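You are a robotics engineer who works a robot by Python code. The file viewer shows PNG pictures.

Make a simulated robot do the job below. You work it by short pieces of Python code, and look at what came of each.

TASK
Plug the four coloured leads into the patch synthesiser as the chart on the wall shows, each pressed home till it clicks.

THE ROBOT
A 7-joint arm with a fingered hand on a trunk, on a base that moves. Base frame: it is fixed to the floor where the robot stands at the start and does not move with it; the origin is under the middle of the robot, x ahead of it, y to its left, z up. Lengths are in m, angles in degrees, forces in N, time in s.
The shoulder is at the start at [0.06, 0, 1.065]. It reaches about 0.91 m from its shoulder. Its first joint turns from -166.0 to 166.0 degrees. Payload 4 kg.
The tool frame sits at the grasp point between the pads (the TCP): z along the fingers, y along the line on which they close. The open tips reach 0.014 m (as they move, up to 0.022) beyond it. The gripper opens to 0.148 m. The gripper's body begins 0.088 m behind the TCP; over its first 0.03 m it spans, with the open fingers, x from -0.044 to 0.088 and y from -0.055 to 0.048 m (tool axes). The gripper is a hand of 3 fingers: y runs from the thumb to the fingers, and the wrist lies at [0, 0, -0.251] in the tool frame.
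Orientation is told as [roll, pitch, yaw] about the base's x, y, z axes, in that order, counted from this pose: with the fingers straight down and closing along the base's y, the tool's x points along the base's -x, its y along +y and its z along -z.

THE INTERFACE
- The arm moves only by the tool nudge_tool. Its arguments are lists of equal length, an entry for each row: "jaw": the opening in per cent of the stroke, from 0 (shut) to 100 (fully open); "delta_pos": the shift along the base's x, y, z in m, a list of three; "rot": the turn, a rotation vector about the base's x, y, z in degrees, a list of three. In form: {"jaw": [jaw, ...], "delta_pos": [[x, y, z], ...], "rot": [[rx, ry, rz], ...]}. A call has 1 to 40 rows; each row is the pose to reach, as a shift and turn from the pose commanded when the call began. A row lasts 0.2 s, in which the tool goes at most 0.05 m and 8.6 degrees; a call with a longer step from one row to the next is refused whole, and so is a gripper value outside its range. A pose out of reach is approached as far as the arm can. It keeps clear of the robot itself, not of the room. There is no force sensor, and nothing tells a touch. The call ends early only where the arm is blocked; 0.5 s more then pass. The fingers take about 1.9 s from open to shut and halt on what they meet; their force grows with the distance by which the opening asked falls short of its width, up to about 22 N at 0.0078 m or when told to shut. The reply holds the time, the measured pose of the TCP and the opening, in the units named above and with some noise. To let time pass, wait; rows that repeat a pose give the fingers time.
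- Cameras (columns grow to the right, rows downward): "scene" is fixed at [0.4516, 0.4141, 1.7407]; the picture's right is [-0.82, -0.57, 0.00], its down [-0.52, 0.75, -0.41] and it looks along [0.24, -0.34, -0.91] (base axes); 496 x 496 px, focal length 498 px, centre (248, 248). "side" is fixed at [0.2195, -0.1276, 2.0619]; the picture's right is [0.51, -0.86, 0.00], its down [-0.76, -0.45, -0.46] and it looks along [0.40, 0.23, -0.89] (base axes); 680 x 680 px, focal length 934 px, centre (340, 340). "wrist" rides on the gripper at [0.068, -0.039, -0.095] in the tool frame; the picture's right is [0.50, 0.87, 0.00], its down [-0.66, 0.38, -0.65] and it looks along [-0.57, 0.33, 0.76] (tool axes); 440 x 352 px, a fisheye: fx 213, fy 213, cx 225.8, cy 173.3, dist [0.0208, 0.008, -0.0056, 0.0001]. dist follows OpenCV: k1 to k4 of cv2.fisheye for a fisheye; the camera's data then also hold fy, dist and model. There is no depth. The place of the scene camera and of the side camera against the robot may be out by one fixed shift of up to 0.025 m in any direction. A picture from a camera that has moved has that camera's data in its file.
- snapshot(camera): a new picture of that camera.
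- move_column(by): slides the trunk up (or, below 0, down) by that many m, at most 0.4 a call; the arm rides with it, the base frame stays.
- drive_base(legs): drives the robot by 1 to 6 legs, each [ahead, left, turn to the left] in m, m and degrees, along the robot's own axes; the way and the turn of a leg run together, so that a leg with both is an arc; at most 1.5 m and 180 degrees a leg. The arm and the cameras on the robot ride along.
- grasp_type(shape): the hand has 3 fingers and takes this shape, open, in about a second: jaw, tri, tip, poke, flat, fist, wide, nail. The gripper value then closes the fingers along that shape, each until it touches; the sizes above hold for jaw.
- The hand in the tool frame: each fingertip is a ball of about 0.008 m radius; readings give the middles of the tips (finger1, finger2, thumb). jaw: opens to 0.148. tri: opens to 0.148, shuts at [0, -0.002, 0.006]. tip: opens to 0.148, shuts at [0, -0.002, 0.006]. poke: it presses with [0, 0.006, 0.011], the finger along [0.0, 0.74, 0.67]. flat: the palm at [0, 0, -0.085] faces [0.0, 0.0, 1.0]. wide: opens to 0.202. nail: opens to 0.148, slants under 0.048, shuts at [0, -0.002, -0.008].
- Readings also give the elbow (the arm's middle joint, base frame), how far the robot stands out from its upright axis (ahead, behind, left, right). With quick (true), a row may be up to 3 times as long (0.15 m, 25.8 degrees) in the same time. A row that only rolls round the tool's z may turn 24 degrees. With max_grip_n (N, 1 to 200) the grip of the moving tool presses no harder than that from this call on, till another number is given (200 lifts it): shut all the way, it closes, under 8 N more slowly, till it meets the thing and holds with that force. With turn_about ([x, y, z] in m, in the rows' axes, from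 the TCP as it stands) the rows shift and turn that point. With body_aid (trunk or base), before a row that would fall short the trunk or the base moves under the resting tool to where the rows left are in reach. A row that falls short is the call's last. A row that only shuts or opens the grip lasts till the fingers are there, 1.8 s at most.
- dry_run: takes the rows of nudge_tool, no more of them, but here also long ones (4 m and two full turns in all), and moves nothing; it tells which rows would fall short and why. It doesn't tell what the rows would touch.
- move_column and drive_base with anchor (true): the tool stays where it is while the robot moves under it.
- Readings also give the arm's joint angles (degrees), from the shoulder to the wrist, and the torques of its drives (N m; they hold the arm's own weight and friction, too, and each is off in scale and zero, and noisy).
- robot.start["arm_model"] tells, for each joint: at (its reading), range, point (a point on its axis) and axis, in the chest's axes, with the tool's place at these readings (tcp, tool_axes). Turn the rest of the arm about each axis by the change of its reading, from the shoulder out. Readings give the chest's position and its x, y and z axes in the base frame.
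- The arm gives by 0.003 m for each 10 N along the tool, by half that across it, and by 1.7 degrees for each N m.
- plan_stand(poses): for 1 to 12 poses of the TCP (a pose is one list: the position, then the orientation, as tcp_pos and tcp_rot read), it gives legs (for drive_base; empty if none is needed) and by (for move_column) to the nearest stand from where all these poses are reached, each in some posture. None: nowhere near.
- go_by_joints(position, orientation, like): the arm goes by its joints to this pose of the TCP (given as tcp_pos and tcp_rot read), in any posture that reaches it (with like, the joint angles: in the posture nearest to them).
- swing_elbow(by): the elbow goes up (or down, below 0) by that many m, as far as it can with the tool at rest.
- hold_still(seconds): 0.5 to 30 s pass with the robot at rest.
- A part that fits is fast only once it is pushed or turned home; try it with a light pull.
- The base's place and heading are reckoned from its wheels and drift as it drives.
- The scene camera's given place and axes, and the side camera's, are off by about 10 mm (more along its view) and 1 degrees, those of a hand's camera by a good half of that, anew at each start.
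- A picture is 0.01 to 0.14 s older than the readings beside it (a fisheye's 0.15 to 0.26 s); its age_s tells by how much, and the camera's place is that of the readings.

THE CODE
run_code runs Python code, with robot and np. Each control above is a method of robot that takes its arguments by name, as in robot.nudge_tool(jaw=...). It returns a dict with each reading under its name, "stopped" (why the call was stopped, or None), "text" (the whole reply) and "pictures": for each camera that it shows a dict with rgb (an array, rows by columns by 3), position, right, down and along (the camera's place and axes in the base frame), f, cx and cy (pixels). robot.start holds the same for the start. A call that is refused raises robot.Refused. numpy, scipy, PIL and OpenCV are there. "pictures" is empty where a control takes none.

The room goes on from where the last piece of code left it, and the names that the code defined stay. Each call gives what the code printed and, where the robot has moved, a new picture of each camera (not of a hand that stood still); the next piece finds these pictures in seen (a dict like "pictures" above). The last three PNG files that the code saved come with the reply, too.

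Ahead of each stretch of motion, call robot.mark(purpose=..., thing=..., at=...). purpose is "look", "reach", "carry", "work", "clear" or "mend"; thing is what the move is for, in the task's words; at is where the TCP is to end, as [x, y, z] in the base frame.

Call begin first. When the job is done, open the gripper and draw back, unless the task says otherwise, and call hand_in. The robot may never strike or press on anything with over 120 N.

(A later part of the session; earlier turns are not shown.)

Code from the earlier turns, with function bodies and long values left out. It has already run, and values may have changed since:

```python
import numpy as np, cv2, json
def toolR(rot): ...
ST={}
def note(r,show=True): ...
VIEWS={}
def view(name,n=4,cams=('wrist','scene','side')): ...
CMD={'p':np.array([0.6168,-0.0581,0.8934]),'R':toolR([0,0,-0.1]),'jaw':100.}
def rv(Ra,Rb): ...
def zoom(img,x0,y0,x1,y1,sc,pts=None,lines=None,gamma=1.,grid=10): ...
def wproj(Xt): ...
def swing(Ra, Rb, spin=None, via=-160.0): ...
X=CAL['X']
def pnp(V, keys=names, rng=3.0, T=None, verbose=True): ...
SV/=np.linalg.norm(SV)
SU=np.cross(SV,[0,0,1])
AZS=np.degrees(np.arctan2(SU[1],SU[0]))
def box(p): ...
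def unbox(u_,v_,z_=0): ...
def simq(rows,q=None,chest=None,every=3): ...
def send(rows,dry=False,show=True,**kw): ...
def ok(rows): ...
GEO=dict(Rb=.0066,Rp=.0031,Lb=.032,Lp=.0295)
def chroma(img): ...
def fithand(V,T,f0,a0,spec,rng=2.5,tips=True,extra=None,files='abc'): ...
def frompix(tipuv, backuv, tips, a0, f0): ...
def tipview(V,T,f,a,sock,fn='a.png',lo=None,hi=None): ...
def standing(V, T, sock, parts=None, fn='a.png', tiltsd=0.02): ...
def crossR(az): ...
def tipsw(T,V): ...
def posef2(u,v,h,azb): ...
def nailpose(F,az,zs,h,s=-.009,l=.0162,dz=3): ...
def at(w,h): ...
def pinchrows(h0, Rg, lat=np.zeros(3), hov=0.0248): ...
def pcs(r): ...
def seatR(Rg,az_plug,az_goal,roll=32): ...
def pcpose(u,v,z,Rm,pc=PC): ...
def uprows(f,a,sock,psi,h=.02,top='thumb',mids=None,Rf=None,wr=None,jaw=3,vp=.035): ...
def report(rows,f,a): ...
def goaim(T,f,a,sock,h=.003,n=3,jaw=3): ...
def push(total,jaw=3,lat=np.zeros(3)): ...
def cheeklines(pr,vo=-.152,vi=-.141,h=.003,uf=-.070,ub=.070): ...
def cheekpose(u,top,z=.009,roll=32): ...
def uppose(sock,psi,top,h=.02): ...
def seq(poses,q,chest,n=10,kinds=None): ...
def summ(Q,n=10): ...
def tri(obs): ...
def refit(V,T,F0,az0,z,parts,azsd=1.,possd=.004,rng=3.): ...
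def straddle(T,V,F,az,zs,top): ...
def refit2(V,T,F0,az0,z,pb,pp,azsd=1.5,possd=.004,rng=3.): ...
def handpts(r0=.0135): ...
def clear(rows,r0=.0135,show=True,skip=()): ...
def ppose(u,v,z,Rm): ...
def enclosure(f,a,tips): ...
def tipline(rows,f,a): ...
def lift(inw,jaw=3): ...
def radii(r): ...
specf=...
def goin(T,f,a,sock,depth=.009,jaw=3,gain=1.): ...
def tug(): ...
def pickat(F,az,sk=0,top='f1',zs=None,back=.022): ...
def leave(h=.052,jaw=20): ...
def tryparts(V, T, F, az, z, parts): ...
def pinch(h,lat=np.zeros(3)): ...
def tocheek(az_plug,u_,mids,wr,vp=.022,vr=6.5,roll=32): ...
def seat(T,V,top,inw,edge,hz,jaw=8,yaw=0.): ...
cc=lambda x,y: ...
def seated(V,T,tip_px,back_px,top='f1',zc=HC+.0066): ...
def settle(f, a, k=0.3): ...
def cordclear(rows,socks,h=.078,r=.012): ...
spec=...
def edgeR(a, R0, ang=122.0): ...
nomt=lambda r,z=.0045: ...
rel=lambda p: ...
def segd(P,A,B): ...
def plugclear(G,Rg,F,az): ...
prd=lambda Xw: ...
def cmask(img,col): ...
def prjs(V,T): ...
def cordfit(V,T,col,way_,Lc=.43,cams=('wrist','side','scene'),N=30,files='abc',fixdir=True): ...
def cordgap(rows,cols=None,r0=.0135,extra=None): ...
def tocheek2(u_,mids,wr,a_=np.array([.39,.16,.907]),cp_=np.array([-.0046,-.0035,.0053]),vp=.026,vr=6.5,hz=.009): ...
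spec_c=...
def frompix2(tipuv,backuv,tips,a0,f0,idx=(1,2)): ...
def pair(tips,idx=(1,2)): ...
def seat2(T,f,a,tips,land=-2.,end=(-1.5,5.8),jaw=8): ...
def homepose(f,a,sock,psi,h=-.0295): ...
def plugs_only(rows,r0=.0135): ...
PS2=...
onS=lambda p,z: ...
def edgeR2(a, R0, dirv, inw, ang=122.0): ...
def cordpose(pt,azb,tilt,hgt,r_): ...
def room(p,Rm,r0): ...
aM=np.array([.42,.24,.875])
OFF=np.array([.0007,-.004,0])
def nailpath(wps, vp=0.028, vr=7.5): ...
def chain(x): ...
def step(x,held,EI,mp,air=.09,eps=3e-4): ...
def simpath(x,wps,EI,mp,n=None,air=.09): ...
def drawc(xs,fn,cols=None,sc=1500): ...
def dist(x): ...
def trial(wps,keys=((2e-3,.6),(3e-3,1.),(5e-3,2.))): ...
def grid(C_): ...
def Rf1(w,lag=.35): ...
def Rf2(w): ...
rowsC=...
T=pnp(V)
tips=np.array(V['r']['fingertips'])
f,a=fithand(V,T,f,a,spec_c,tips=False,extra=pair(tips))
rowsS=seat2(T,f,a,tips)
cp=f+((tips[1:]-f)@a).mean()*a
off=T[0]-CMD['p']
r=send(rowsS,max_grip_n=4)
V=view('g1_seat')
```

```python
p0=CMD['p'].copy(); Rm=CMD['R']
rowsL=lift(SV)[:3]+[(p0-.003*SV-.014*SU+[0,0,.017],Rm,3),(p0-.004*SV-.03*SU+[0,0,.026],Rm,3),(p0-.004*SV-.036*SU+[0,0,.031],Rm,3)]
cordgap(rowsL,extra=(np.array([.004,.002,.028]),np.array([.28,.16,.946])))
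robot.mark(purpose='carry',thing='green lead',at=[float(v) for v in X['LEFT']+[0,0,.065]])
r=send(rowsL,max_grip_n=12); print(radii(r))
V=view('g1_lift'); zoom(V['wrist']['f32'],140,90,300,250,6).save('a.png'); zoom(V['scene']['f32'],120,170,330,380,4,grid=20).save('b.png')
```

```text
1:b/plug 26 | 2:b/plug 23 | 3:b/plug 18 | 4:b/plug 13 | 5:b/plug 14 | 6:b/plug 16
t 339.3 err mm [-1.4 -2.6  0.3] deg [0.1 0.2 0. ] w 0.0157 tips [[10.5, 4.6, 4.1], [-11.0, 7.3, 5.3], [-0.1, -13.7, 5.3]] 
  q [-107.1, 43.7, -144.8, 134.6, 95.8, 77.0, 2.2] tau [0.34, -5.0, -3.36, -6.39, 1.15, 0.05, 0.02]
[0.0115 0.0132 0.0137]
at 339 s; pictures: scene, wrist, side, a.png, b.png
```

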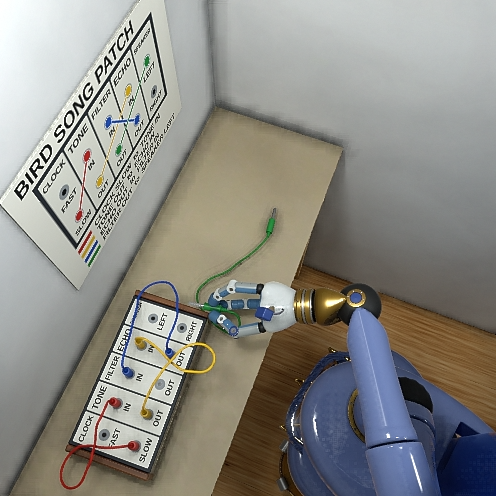

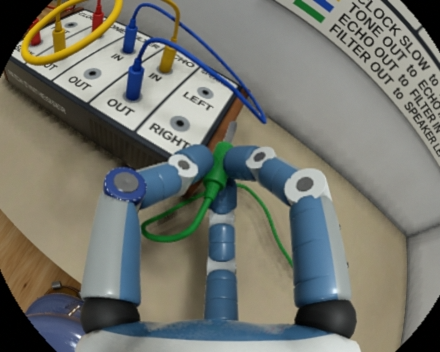

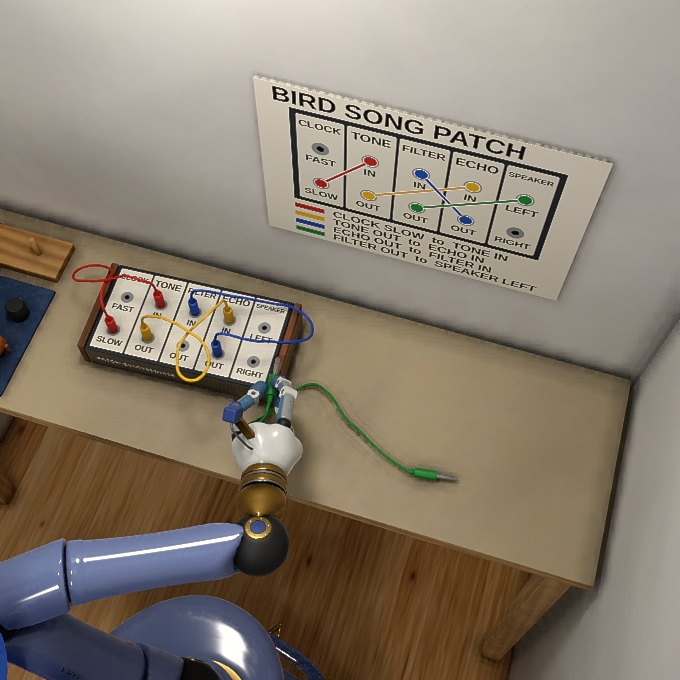

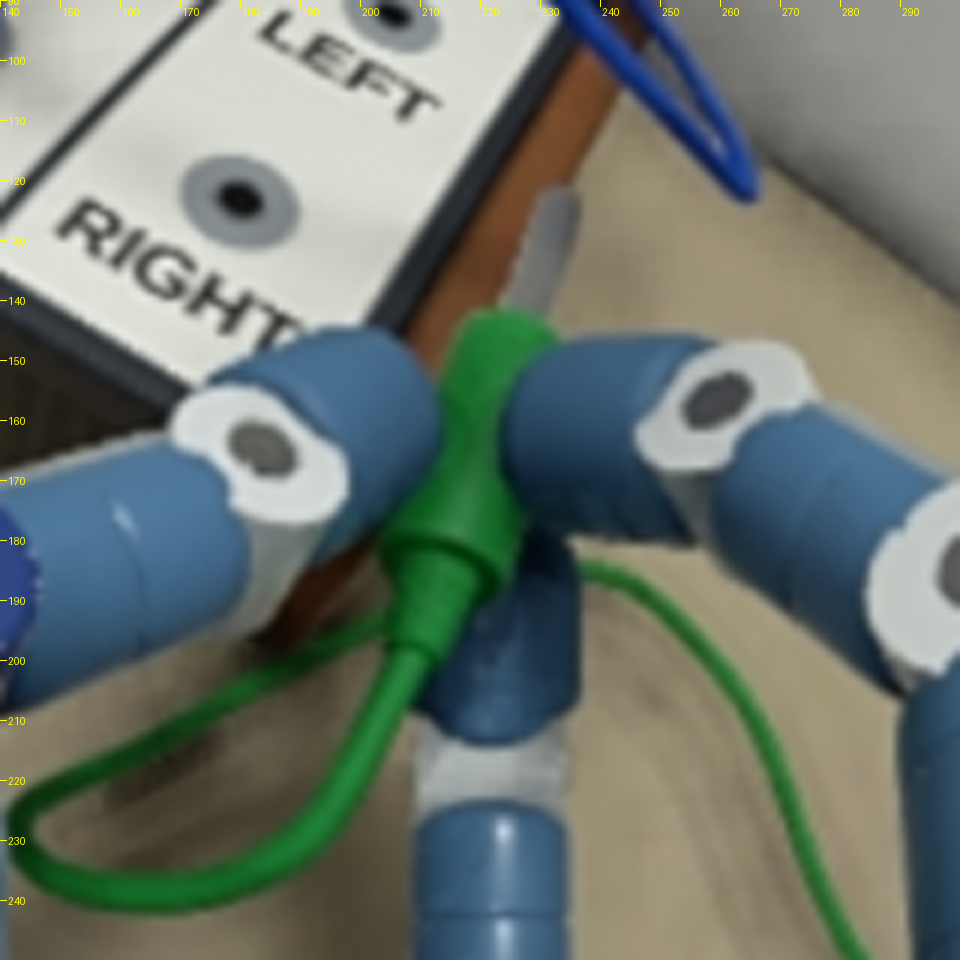

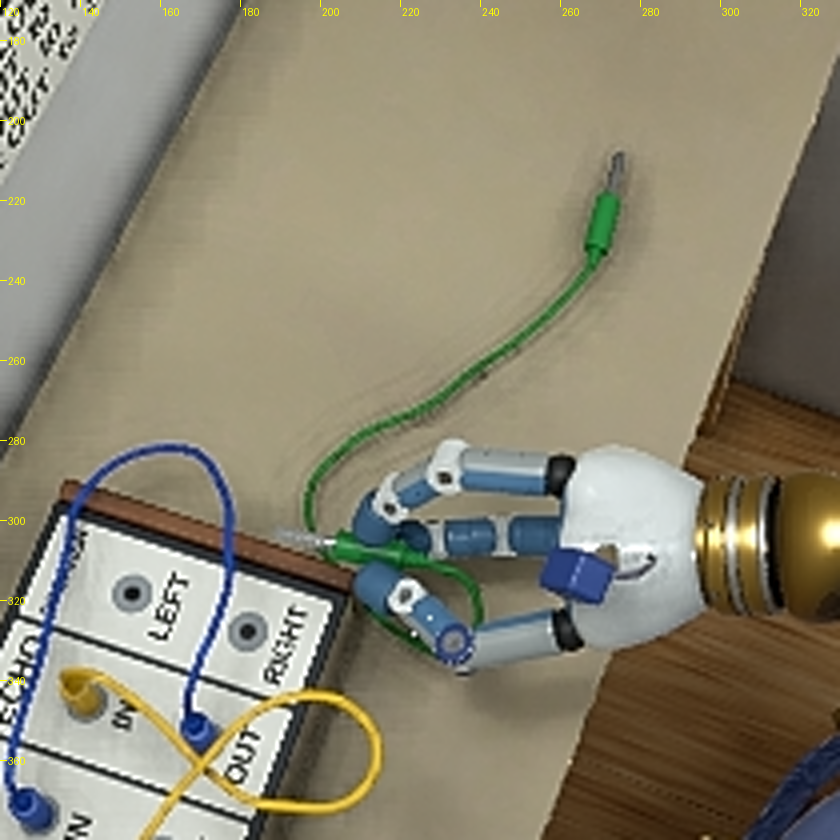

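```python
T=pnp(V); print('T-CMD',(T[0]-CMD['p'])*1000)
tips=np.array(V['r']['fingertips'])
f,a=frompix(np.array([233,123]),np.array([213,185.5]),tips,np.array([.28,.16,.946]),np.array([.004,.002,.028])); print(f,a)
f,a=fithand(V,T,f,a,spec); enclosure(f,a,tips)
fs,as_=settle(f,a,.3); print(fs,as_)
for psi in range(140,260,10):
    hp=homepose(fs,as_,'LEFT',AZS+psi); po=plugs_only([hp]); print(psi,po['EOUT'],po['EIN'],room(hp[0]+OFF,hp[1],.0135),end=' '); cordgap([homepose(fs,as_,'LEFT',AZS+psi,h) for h in(.016,0,-.015,-.0295)])
```

```text
pnp ['FAST', 'EIN', 'LEFT', 'FOUT', 'EOUT', 'RIGHT'] shift mm [-1.3 -1.8  0.3] deg [ 0.16  0.05 -0.09] cost 1.8
T-CMD [-1.8002 -5.3392  0.2617]
[0.0046 0.0006 0.0264] [0.2736 0.0923 0.9574]
f [0.005  0.0007 0.0262] a [0.2762 0.0943 0.9565] theta 17.0 tip [0.0132 0.0035 0.0544] cost 18.4 tip dist [0.0127 0.0131 0.0124] axial [-0.0192 -0.0238 -0.0227]
gaps between the tips, round the barrel [137. 113. 111.]
[0.0032 0.0001 0.0267] [0.1951 0.0666 0.9785]
140 7 24 wall f22 67 synth f10 11 1:y/f12 13 | 2:b/f11 5 | 3:b/f12 -2 | 4:b/f20 -6
150 11 24 wall f22 72 synth f10 11 1:b/f11 11 | 2:b/f11 1 | 3:b/f12 -8 | 4:b/f12 -8
160 18 18 wall f22 77 synth f10 11 1:b/f11 9 | 2:b/f11 -1 | 3:b/f12 -10 | 4:b/f12 -11
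170 27 13 wall f22 84 synth f10 11 1:b/f11 9 | 2:b/f11 -2 | 3:b/f12 -10 | 4:b/f12 -13
180 36 8 wall th2 86 synth f10 11 1:b/f11 9 | 2:b/f11 -2 | 3:b/f11 -10 | 4:b/f12 -10
190 45 5 wall th2 79 synth f10 11 1:b/f11 9 | 2:b/f11 -0 | 3:b/f11 -10 | 4:b/f12 -10
200 43 4 wall th2 72 synth f10 11 1:b/f11 11 | 2:b/f11 0 | 3:b/f11 -9 | 4:b/f12 -9
210 38 5 wall th2 67 synth f10 11 1:b/f11 12 | 2:b/f11 2 | 3:b/f11 -7 | 4:b/f11 -12
220 33 8 wall th2 63 synth f10 11 1:b/f11 15 | 2:b/f11 5 | 3:b/f11 -3 | 4:b/f11 -12
230 29 13 wall th2 59 synth f10 11 1:b/f11 18 | 2:b/f11 9 | 3:b/f11 1 | 4:b/f11 -7
240 27 18 wall cam 49 synth f10 11 1:y/f21 22 | 2:b/f11 13 | 3:b/f11 5 | 4:b/f11 -1
250 27 23 wall cam 33 synth f10 11 1:y/f21 25 | 2:b/f11 17 | 3:b/th0 8 | 4:b/th0 -4
at 339 s; pictures: a.png
```

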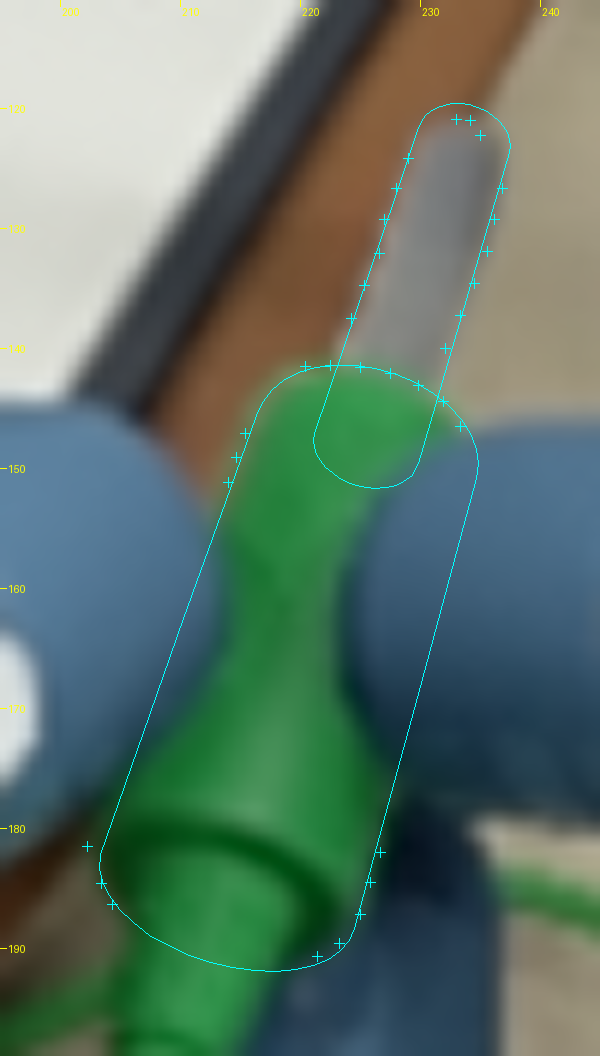

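```python
sel=[]
for k,Vv in VIEWS.items():
    if 'r' not in Vv: continue
    r_=Vv['r']; p=np.array(r_['tcp_pos']); b=box(p)
    if 168<r_['time_s']<192 or 236<r_['time_s']<262:
        Rm=toolR(r_['tcp_rot']); f1d=Rm@np.array([.866,.5,0]); print(k,r_['time_s'],(b*1000).round(0),'f1 az box',round((np.degrees(np.arctan2(f1d[1],f1d[0]))-AZS)%360),list(Vv))
for psi in range(80,150,10):
    hp=homepose(fs,as_,'LEFT',AZS+psi); po=plugs_only([hp]); f1d=hp[1]@np.array([.866,.5,0]); print(psi,round((np.degrees(np.arctan2(f1d[1],f1d[0]))-AZS)%360),po['EOUT'],po['EIN'],room(hp[0]+OFF,hp[1],.0135),end=' '); cordgap([homepose(fs,as_,'LEFT',AZS+psi,h) for h in(.016,0,-.015,-.0295)])
```

```text
v56 168.3 [  35. -153.   19.] f1 az box 325 ['wrist', 'scene', 'side', 'r']
v57 169.8 [  36. -150.   13.] f1 az box 324 ['wrist', 'scene', 'side', 'r']
v58 177.0 [-32. -48.  69.] f1 az box 129 ['wrist', 'scene', 'side', 'r']
v59 178.6 [-30. -48.  62.] f1 az box 129 ['wrist', 'scene', 'side', 'r']
v60 179.8 [-33. -48.  48.] f1 az box 129 ['wrist', 'scene', 'side', 'r']
v61 181.8 [-31. -47.  25.] f1 az box 129 ['wrist', 'scene', 'side', 'r']
v62 182.7 [-31. -49.  26.] f1 az box 130 ['wrist', 'scene', 'side', 'r']
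v63 184.0 [-31. -47.  83.] f1 az box 129 ['scene', 'side', 'r']
v64 189.4 [  96. -282.  -17.] f1 az box 319 ['wrist', 'scene', 'side', 'r']
v65 191.2 [  99. -279.  -37.] f1 az box 319 ['wrist', 'scene', 'side', 'r']
v89 236.7 [ -29. -153.   12.] f1 az box 319 ['wrist', 'scene', 'side', 'r']
v90 239.6 [ -81. -156.   44.] f1 az box 320 ['wrist', 'scene', 'side', 'r']
v91 248.3 [ 26. -50.  69.] f1 az box 134 ['wrist', 'scene', 'side', 'r']
v92 249.7 [ 28. -50.  60.] f1 az box 135 ['wrist', 'scene', 'side', 'r']
v93 250.8 [ 27. -49.  47.] f1 az box 135 ['wrist', 'scene', 'side', 'r']
v94 252.6 [ 27. -49.  24.] f1 az box 135 ['wrist', 'scene', 'side', 'r']
v95 253.7 [ 26. -49.  25.] f1 az box 135 ['wrist', 'scene', 'side', 'r']
v96 255.4 [ 16. -48. 112.] f1 az box 135 ['wrist', 'scene', 'side', 'r']
v97 261.0 [  96. -224.  -17.] f1 az box 358 ['wrist', 'scene', 'side', 'r']
80 80 45 -7 wall f22 63 synth f10 11 1:b/f11 18 | 2:b/f11 5 | 3:b/f11 -3 | 4:b/f12 -9
90 90 39 -11 wall f22 60 synth f10 11 1:y/f11 11 | 2:y/f11 4 | 3:y/f11 -3 | 4:y/cam -10
100 100 29 -7 wall f22 59 synth f10 11 1:y/f11 7 | 2:y/f12 -3 | 3:y/f12 -9 | 4:y/f12 -12
110 110 20 1 wall f22 59 synth f10 11 1:y/f11 3 | 2:y/f12 -7 | 3:y/f12 -7 | 4:y/cam -8
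120 120 13 9 wall f22 61 synth f10 11 1:y/f11 2 | 2:y/f12 -5 | 3:y/f12 -4 | 4:b/f20 -3
130 130 8 17 wall f22 63 synth f10 11 1:y/f12 6 | 2:y/f12 3 | 3:y/f12 4 | 4:b/f20 -5
140 140 7 24 wall f22 67 synth f10 11 1:y/f12 13 | 2:b/f11 5 | 3:b/f12 -2 | 4:b/f20 -6
at 339 s; pictures: none, as the robot has not moved
```

```python
psi=AZS+121
keep=dict(CMD); dz=.055; CMD['p']=CMD['p']+[0,0,dz]
c=np.array(ST['r']['chest position'])+[0,0,dz]
cordgap([(keep['p']+[0,0,z],keep['R'],3) for z in(0,.02,.04,dz)],extra=(f,a))
print(box(CMD['p']+OFF))
OFF_old=OFF.copy(); OFF=np.array([-.0005,-.0047,0.])
ru,Ri=uprows(fs,as_,'LEFT',psi,h=.016,top='f1',mids=[unbox(-.055,-.15,.128),unbox(.005,-.125,.132)],Rf=lambda Ri:swing(CMD['R'],Ri,spin=psi-20,via=-160),wr=[.33,.78,.99,1],vp=.028)
print(len(ru)); simq(ru,None,c); clear(ru); cordgap(ru,extra=(f,a)); tipline(ru,f,a)
CMD.update(keep)
```

```text
1:b/plug 16 | 2:b/plug 14 | 3:b/plug 25 | 4:b/plug 37
[-0.0835 -0.1555  0.0959]
28
1 [-107.   44. -144.  134.   96.   76.    1.] 0.0
4 [-104.   48. -144.  128.   89.   74.   -5.] 0.0
7 [-102.   51. -142.  119.   81.   74.  -12.] 0.0
10 [ -99.   52. -139.  111.   72.   74.  -21.] 0.0
13 [ -95.   51. -134.  101.   64.   77.  -29.] 0.0
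16 [ -89.   48. -127.   89.   56.   81.  -38.] 0.0
19 [ -81.   45. -117.   75.   49.   89.  -48.] 0.0
22 [ -68.   43. -105.   58.   46.   99.  -60.] 0.0
25 [-54.  44. -93.  42.  49. 110. -71.] 0.0
28 [-56.  46. -91.  49.  48. 107. -82.] 0.0
1:synth/f21 71 | 2:synth/f21 76 | 3:synth/f21 83 | 4:synth/f21 89 | 5:synth/f20 96 | 6:synth/th1 98 | 7:synth/th1 99 | 8:synth/th1 99 | 9:synth/th1 100 | 10:synth/th1 100 | 11:synth/th1 100 | 12:synth/th1 100 | 13:EOUT/th1 101 | 14:EOUT/th1 101 | 15:EOUT/th1 102 | 16:EOUT/f11 102 | 17:EOUT/f11 99 | 18:EOUT/f11 96 | 19:EOUT/f11 94 | 20:EOUT/f11 92 | 21:EIN/f11 89 | 22:wall/f22 86 | 23:wall/f22 77 | 24:wall/f22 68 | 25:wall/f22 60 | 26:wall/f22 54 | 27:EIN/f10 37 | 28:EIN/f11 30
1:b/plug 38 | 2:y/th1 38 | 3:y/th2 37 | 4:y/th2 36 | 5:y/th2 35 | 6:y/th2 35 | 7:y/th2 36 | 8:y/th2 37 | 9:y/th2 38 | 10:y/th2 40 | 11:y/th2 42 | 12:y/cam 41 | 13:y/cam 37 | 14:y/cam 35 | 15:y/cam 33 | 16:y/cam 33 | 17:y/cam 33 | 18:y/cam 35 | 19:y/cam 39 | 20:b/plug 39 | 21:b/plug 40 | 22:b/plug 40 | 23:b/plug 41 | 24:y/f11 38 | 25:y/f11 31 | 26:y/f11 21 | 27:y/f11 9 | 28:y/f11 3
1:[-29, -148, 92] 3:[-24, -148, 97] 5:[-19, -148, 101] 7:[-14, -148, 104] 9:[-9, -147, 103] 11:[-4, -146, 100] 13:[2, -144, 95] 15:[8, -141, 90] 17:[13, -137, 86] 19:[17, -132, 82] 21:[21, -127, 79] 23:[23, -119, 73] 25:[26, -110, 59] 27:[26, -105, 26] 28:[26, -105, 16]
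at 339 s; pictures: none, as the robot has not moved
```

```python
c0=ST['r']['chest position'][2]
r=note(robot.move_column(by=dz),False); CMD['p']=CMD['p']+[0,0,dz]; print(r['chest position'][2]-c0,(np.array(r['tcp_pos'])-CMD['p'])*1000,radii(r))
ru,Ri=uprows(fs,as_,'LEFT',psi,h=.016,top='f1',mids=[unbox(-.055,-.15,.128),unbox(.005,-.125,.132)],Rf=lambda Ri:swing(CMD['R'],Ri,spin=psi-20,via=-160),wr=[.33,.78,.99,1],vp=.028)
if ok(ru):
    r=send(ru); print(radii(r))
V=view('g1_over'); zoom(V['wrist']['f32'],150,70,300,220,6).save('a.png'); zoom(V['scene']['f32'],90,170,300,380,4,grid=20).save('b.png')
```

```text
0.05569999999999997 [-2.2061  0.1337 -0.3002] [0.0115 0.0132 0.0137]
every row is in reach
t 346.8 err mm [-2.4  0.1  1. ] deg [-0.  -0.   0.1] w 0.0145 tips [[9.8, 5.0, 5.1], [-10.6, 7.4, 4.5], [-0.1, -13.4, 5.0]] 
  q [-57.1, 44.1, -87.7, 49.8, 44.6, 105.8, -81.1] tau [0.19, -14.43, -4.49, -3.59, -0.17, -0.16, 0.08]
[0.011  0.0129 0.0134]
at 347 s; pictures: scene, wrist, side, a.png, b.png
```

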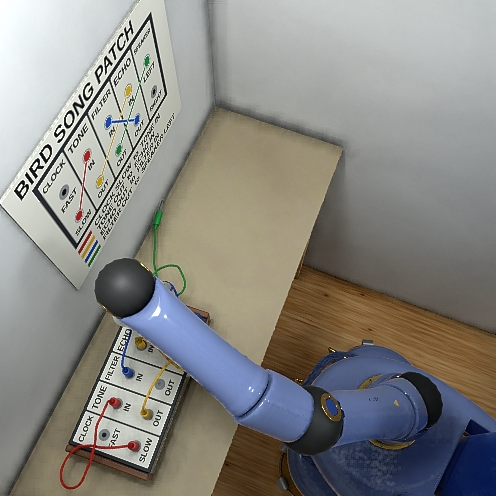

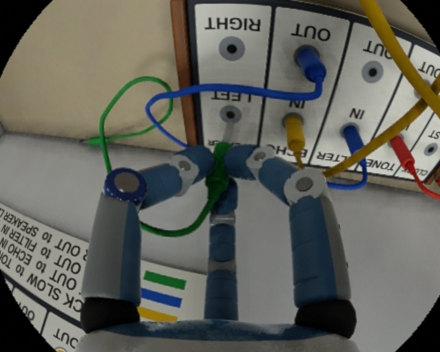

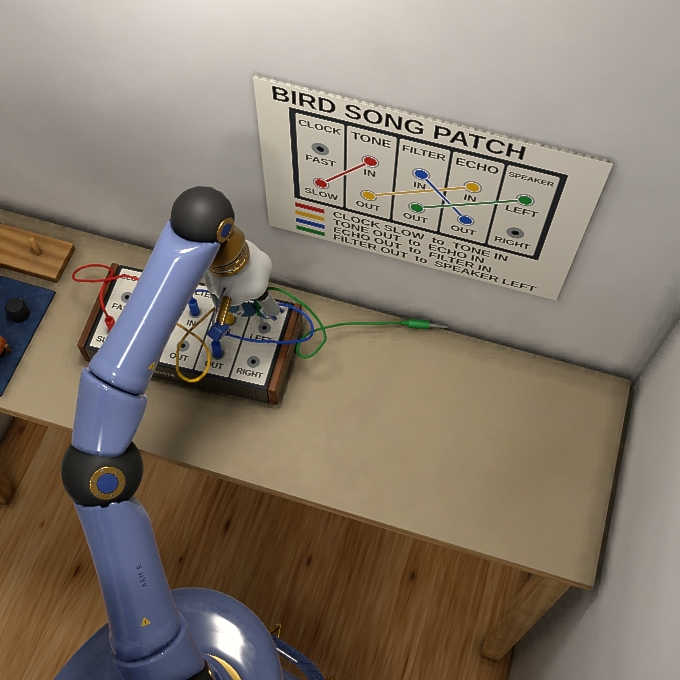

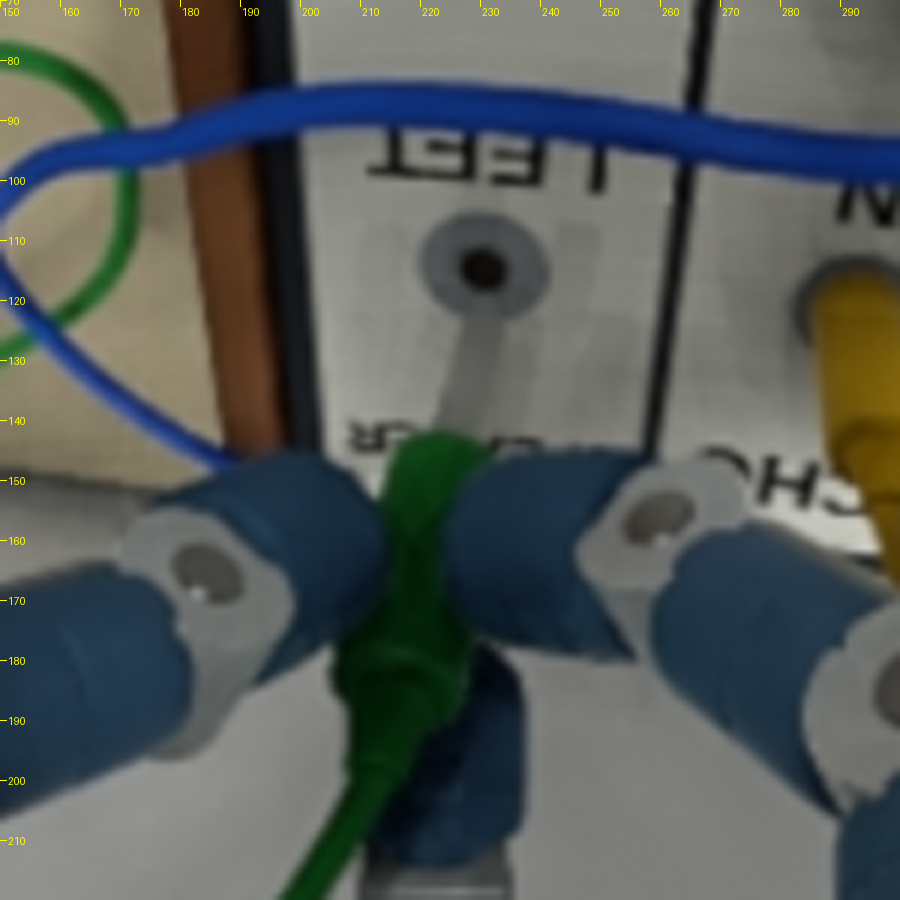

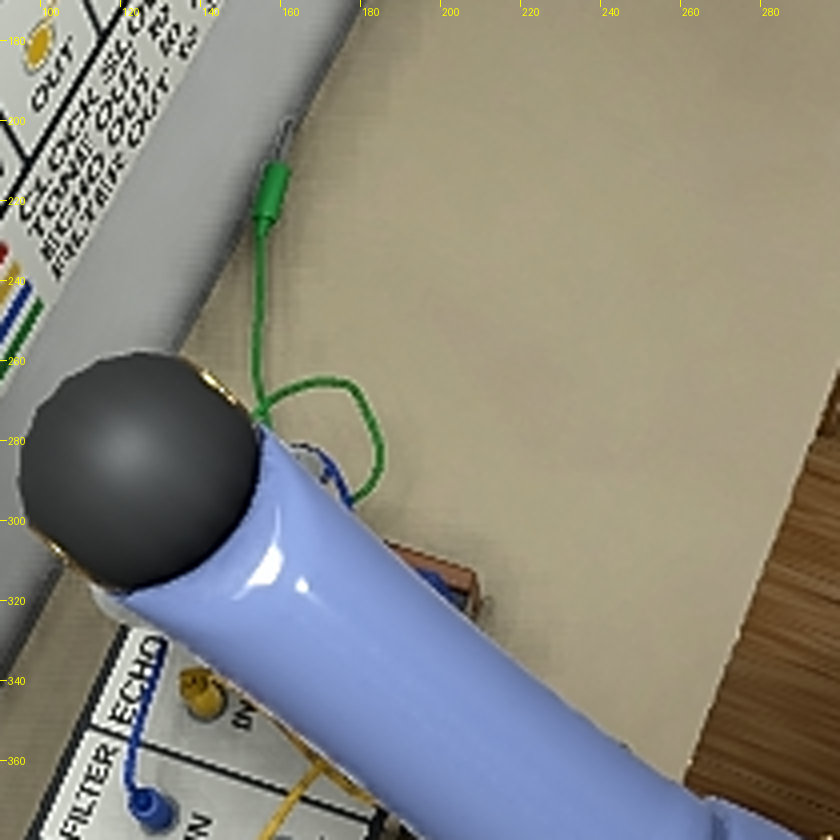

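```python
T=pnp(V); print('T-CMD',(T[0]-CMD['p'])*1000)
tips=np.array(V['r']['fingertips'])
f,a=frompix(np.array([230.5,123.5]),np.array([215.5,185]),tips,as_,fs); print(f,a)
f,a=fithand(V,T,f,a,specf,files='b'); enclosure(f,a,tips)
tipview(V,T,f,a,'LEFT')
```

```text
pnp ['FAST', 'FIN', 'EIN', 'LEFT', 'TOUT', 'FOUT', 'EOUT', 'RIGHT'] shift mm [ 0.9 -2.2  0.7] deg [-0.03  0.03 -0.01] cost 1.5
T-CMD [-1.5203 -3.4973  0.8003]
[0.0039 0.0004 0.0272] [0.2299 0.0584 0.9715]
f [0.0036 0.0012 0.029 ] a [0.3243 0.013  0.9459] theta 18.9 tip [0.0132 0.0015 0.0569] cost 26.2 tip dist [0.0142 0.0086 0.0149] axial [-0.0205 -0.0277 -0.0241]
gaps between the tips, round the barrel [113. 157.  90.]
tip vs socket mm [-4.4  2.6 14.7] axis [-0.141 -0.025 -0.99 ]
at 347 s; pictures: b.png, a.png
```

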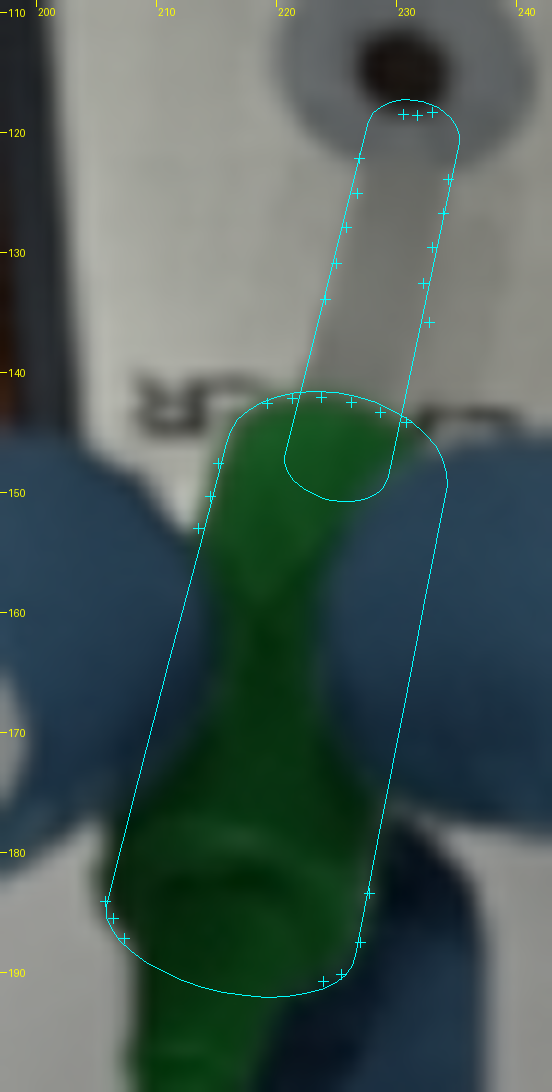

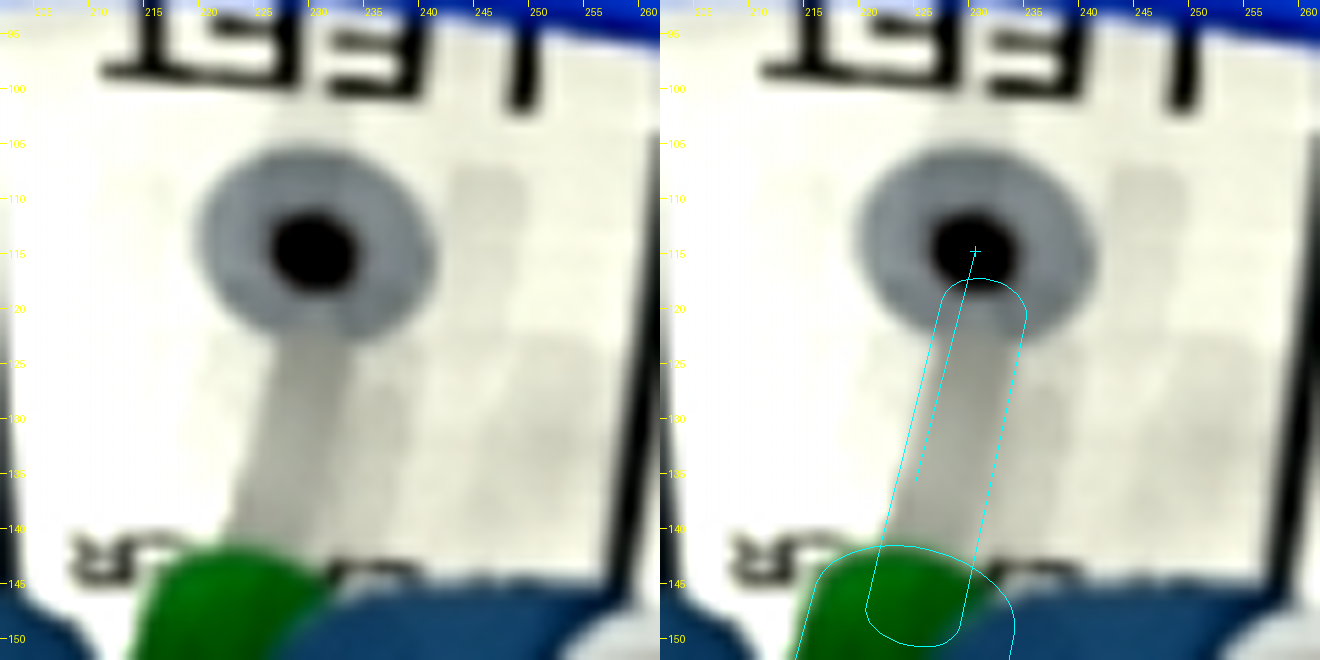

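```python
f0,a0=frompix(np.array([230.7,124.2]),np.array([215.5,185]),tips,as_,fs); print(f0,a0)
sp={'wrist':(specf['wrist'][0],[('side','Rp',1,.008,.024,6),('side','Rp',-1,.008,.024,6)])}
ex=lambda f,a:np.r_[(wproj(f+GEO['Lp']*a)[0]-[230.7,124.2])/[.7,.5]]
f,a=fithand(V,T,f0,a0,sp,extra=ex,files='b',rng=2.); enclosure(f,a,tips)
tipview(V,T,f,a,'LEFT')
Vl=VIEWS['g1_lift']; print(wproj(np.array([0.0132,0.0035,0.0544])))
```

```text
[0.0037 0.0006 0.0272] [0.2212 0.0666 0.9729]
f [0.0038 0.0007 0.0268] a [0.2166 0.0606 0.9744] theta 13.0 tip [0.0102 0.0025 0.0556] cost 13.9 tip dist [0.0119 0.0124 0.0128] axial [-0.0196 -0.0245 -0.023 ]
gaps between the tips, round the barrel [111. 136. 114.]
tip vs socket mm [-1.5  2.2 16.5] axis [-0.022 -0.004 -1.   ]
[[233.6612 122.7451]]
at 347 s; pictures: b.png, a.png
```

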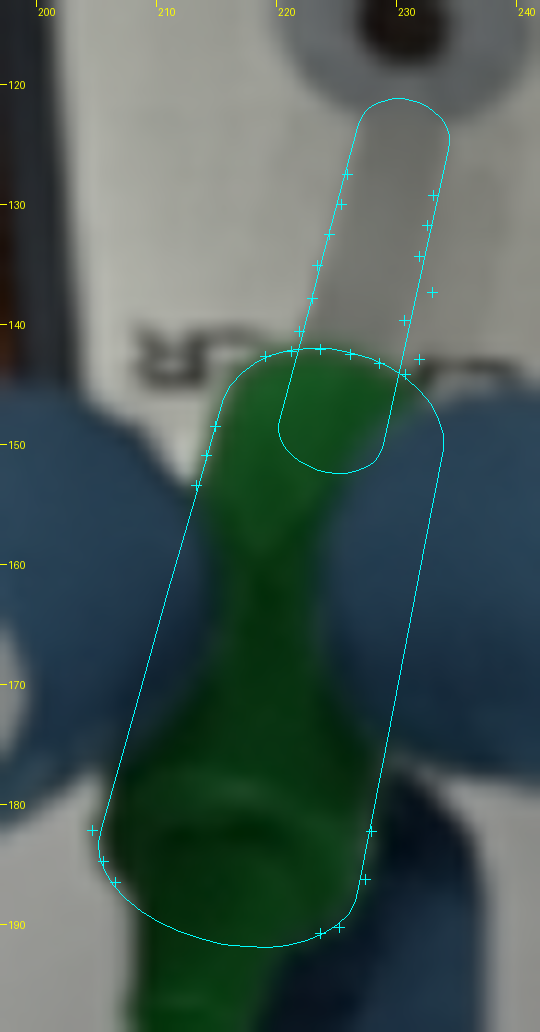

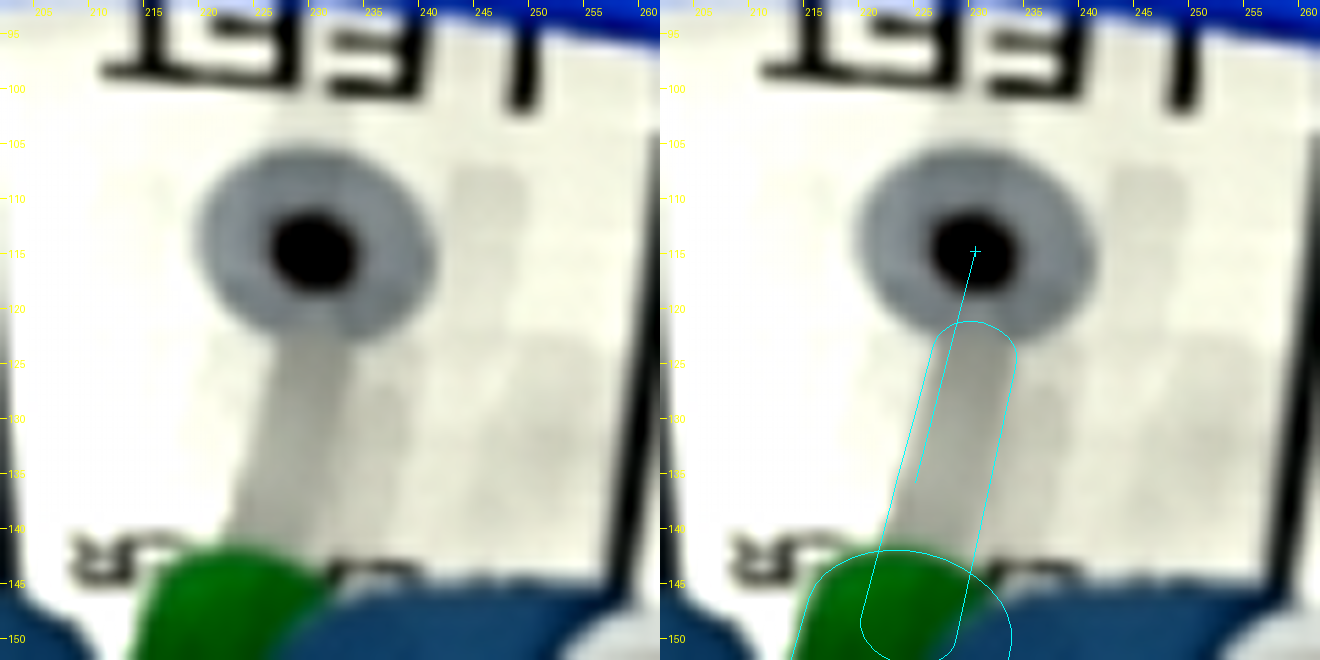

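```python
r=goaim(T,f,a,'LEFT',.004,n=2)
V=view('g1_aim',cams=('wrist',)); T=pnp(V); print('T-CMD',(T[0]-CMD['p'])*1000)
tips=np.array(V['r']['fingertips'])
f,a=fithand(V,T,f,a,specf,files='b',rng=1.8); tipview(V,T,f,a,'LEFT')
```

```text
t 347.9 err mm [-2.4 -0.4 -0.9] deg [-0.2  0.1 -0.1] w 0.015 tips [[9.4, 5.3, 4.0], [-10.6, 7.4, 4.5], [-0.1, -13.4, 5.0]] 
  q [-60.9, 44.0, -88.8, 56.0, 43.5, 101.3, -82.5] tau [-0.15, -14.1, -4.65, -3.48, -0.18, -0.31, 0.08]
pnp ['TIN', 'FIN', 'EIN', 'LEFT', 'FOUT', 'EOUT', 'RIGHT'] shift mm [-0.4 -3.1  1.8] deg [-0.03  0.03  0.01] cost 3.0
T-CMD [-1.2161 -3.7181  0.3457]
f [0.0038 0.0009 0.0273] a [0.2414 0.0601 0.9686] theta 14.4 tip [0.0109 0.0027 0.0559] cost 16.8 tip dist [0.0124 0.0116 0.013 ] axial [-0.021  -0.0252 -0.0234]
tip vs socket mm [-0.4  0.2  3. ] axis [-0.028  0.006 -1.   ]
at 348 s; pictures: scene, wrist, side, b.png, a.png
```

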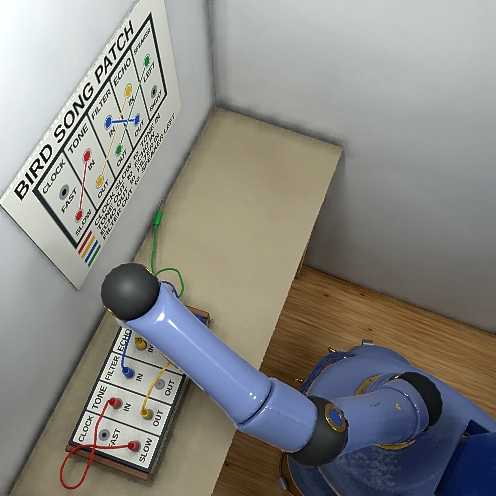

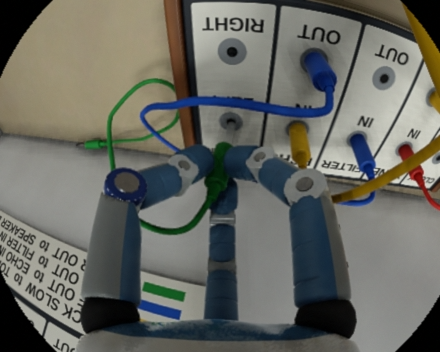

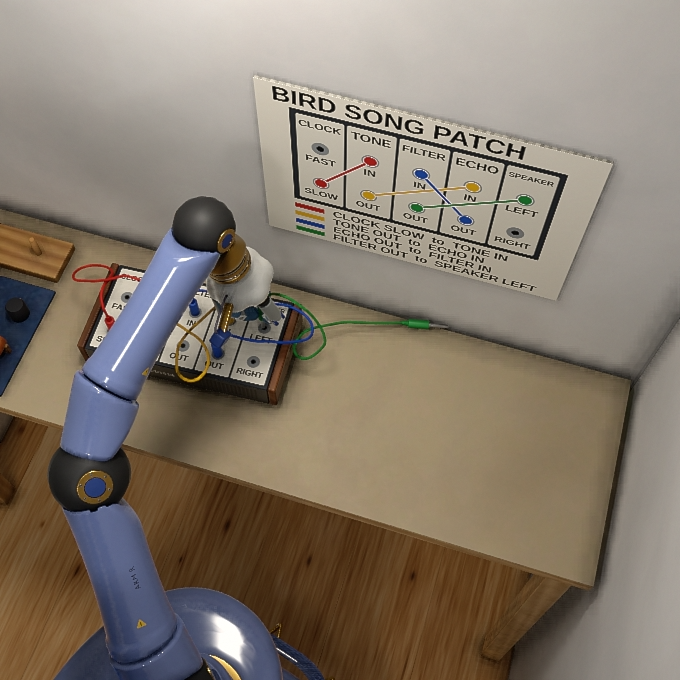

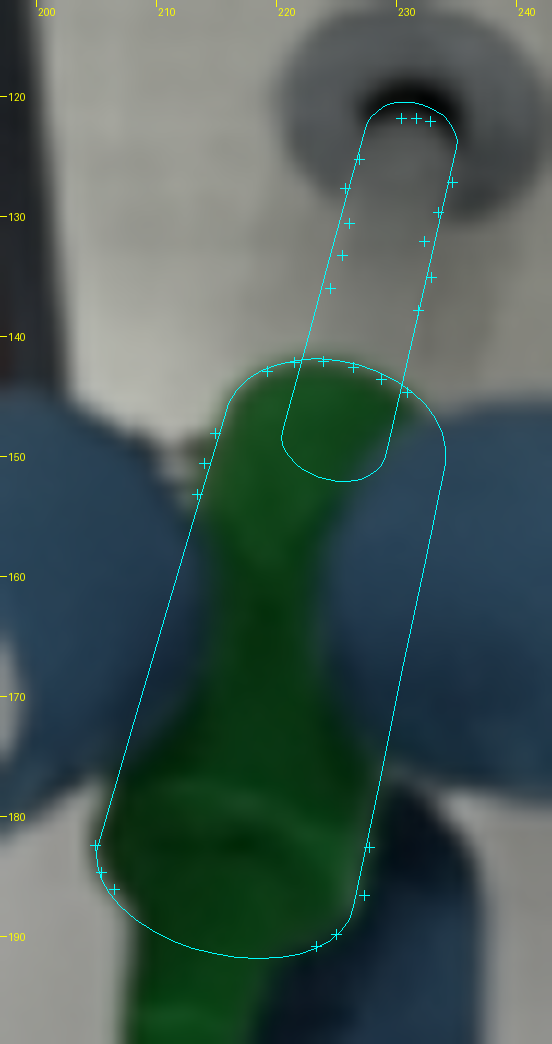

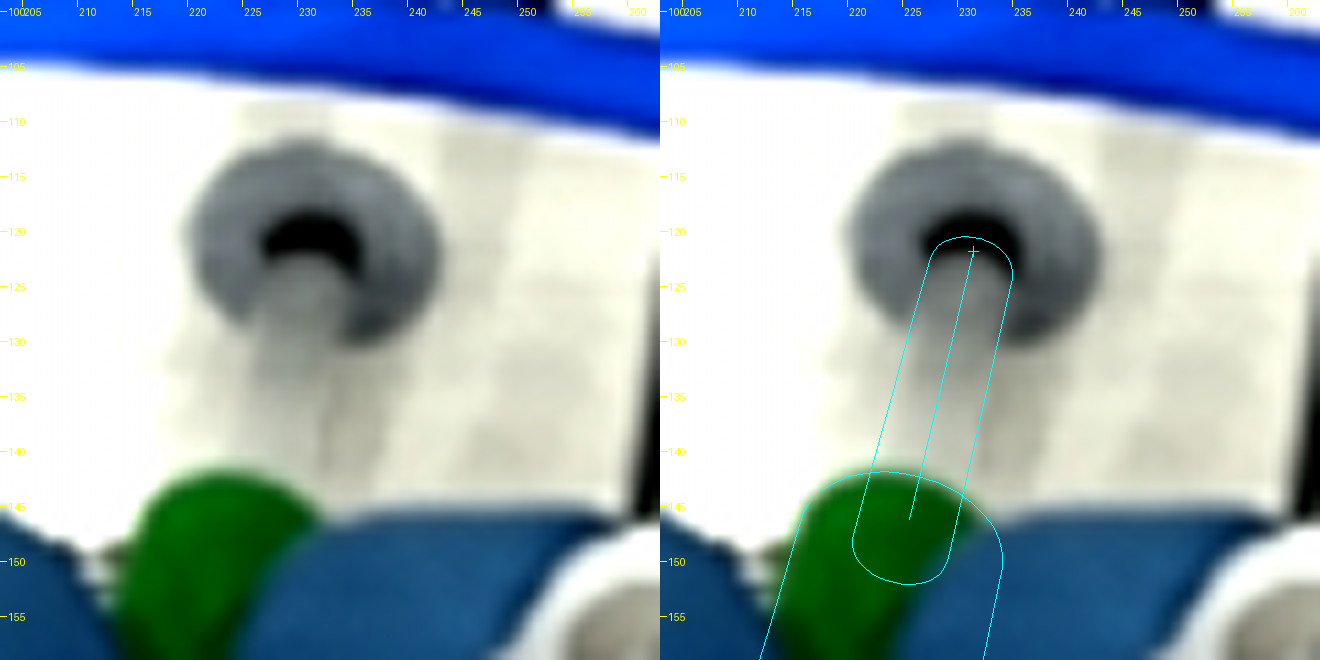

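```python
robot.mark(purpose='work',thing='green lead',at=[float(v) for v in CMD['p']-[0,0,.034]])
f_=(f+np.array([0.0038,0.0007,0.0268]))/2; a_=a+np.array([0.2166,0.0606,0.9744]); a_/=np.linalg.norm(a_)
r=goin(T,f_,a_,'LEFT',gain=.8)
V=view('g1_in',cams=('wrist',)); T=pnp(V); print('T-CMD',(T[0]-CMD['p'])*1000); tipview(V,T,f_,a_,'LEFT'); zoom(V['wrist']['f32'],170,90,300,220,6,gamma=.7).save('b.png')
```

```text
t 349.4 err mm [-0.9 -1.6  0.3] deg [ 0.1 -0.1 -0. ] w 0.015 tips [[9.3, 5.1, 4.5], [-11.9, 6.6, 5.2], [-0.1, -13.4, 5.0]] 
  q [-64.0, 43.9, -89.7, 60.9, 42.7, 97.5, -83.4] tau [-0.21, -13.71, -5.01, -3.92, 0.0, -0.32, 0.01]
pnp ['TIN', 'FIN', 'FOUT', 'EOUT', 'RIGHT'] shift mm [-0.7 -1.4  0.9] deg [-0.3   0.06 -0.02] cost 3.6
T-CMD [-1.1008 -3.7603  1.0782]
tip vs socket mm [ 0.3 -0.2 -8.3] axis [ 0.001  0.    -1.   ]
at 349 s; pictures: scene, wrist, side, a.png, b.png
```

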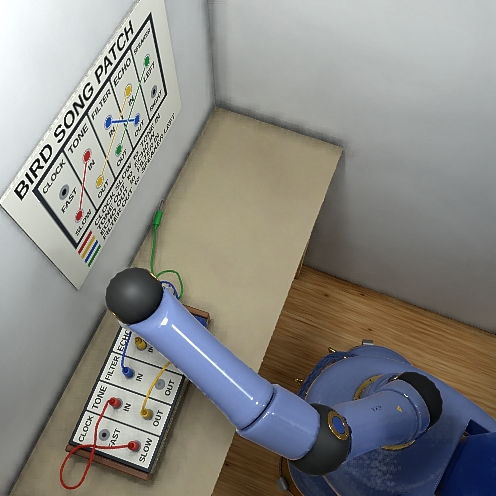

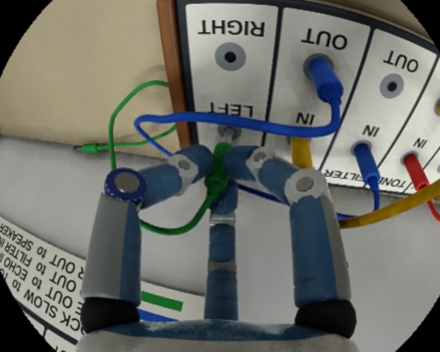

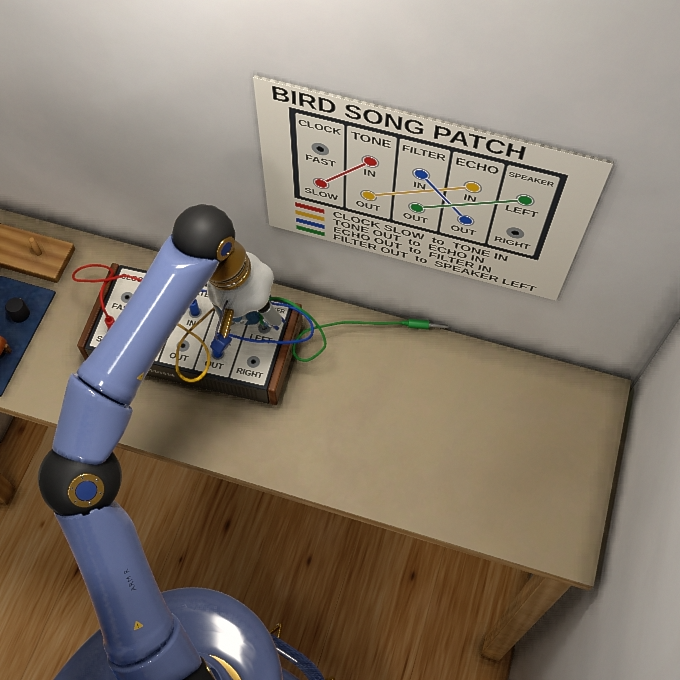

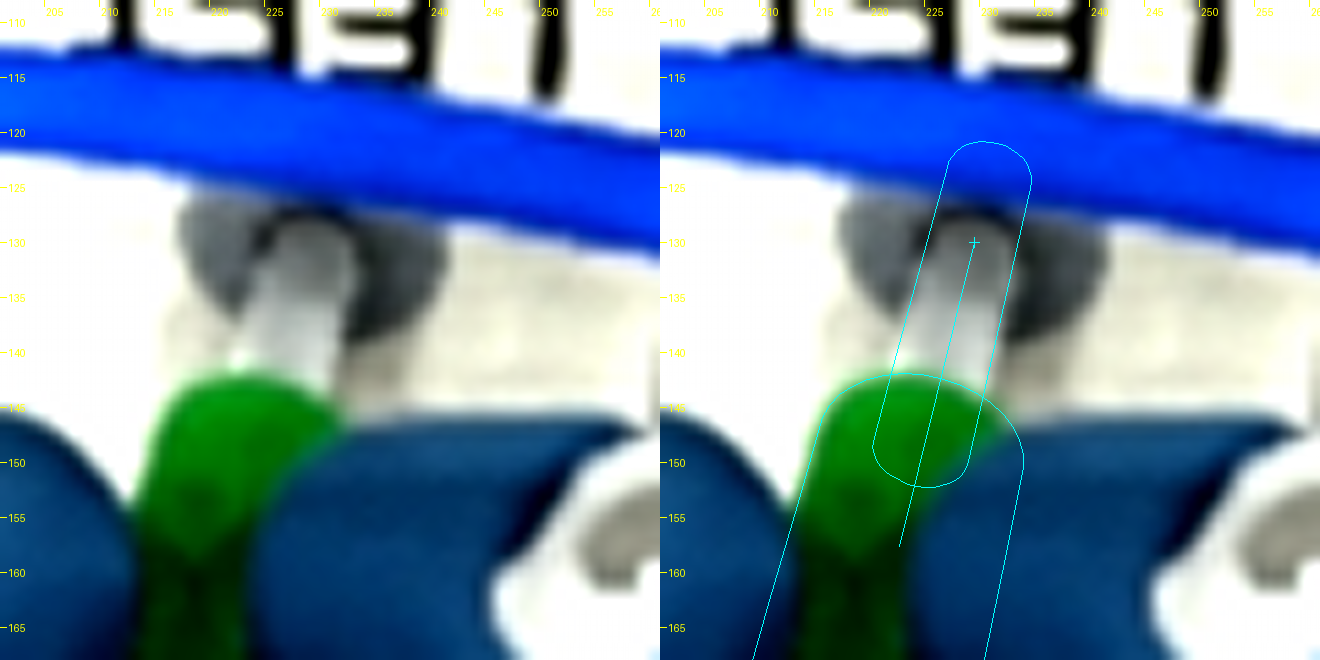

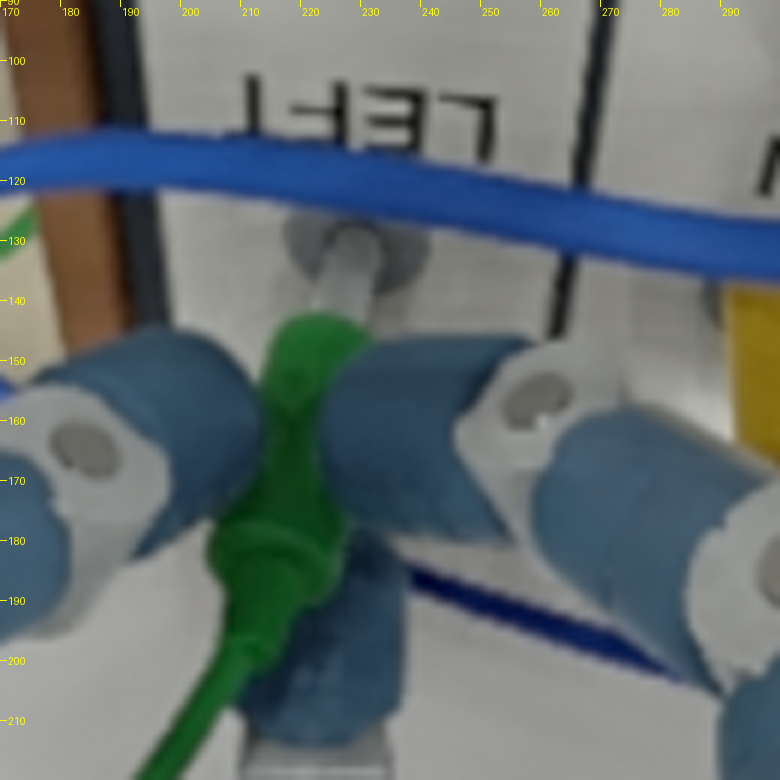

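```python
r=push(.0305)
V=view('g1_home',cams=('wrist',)); T=pnp(V); print('T-CMD',(T[0]-CMD['p'])*1000,radii(r))
standing(V,T,'LEFT',parts=PS2); zoom(V['wrist']['f32'],170,90,300,220,6,gamma=.7).save('b.png')
```

```text
t 351.2 err mm [-2.5 -1.2  8.1] deg [ 0.2 -0.4  0.1] w 0.0152 tips [[8.5, 5.3, 3.6], [-9.7, 8.3, 3.8], [0.7, -12.3, 4.6]] 
  q [-67.2, 45.4, -91.4, 67.1, 43.7, 93.6, -85.3] tau [0.74, -7.69, -0.96, 0.88, -0.16, 0.35, 0.03]
pnp ['TIN', 'FIN', 'EIN', 'FOUT', 'EOUT', 'RIGHT'] shift mm [ 0.7 -3.4 -0. ] deg [-0.18 -0.03 -0.04] cost 1.8
T-CMD [-1.258  -4.0261  8.4269] [0.01   0.0128 0.0123]
LEFT barrel front over panel mm 0.6 side [-0.1 -0.6] axis [-0.001 -0.024 -1.   ] cost 14.5
at 351 s; pictures: scene, wrist, side, a.png, b.png
```

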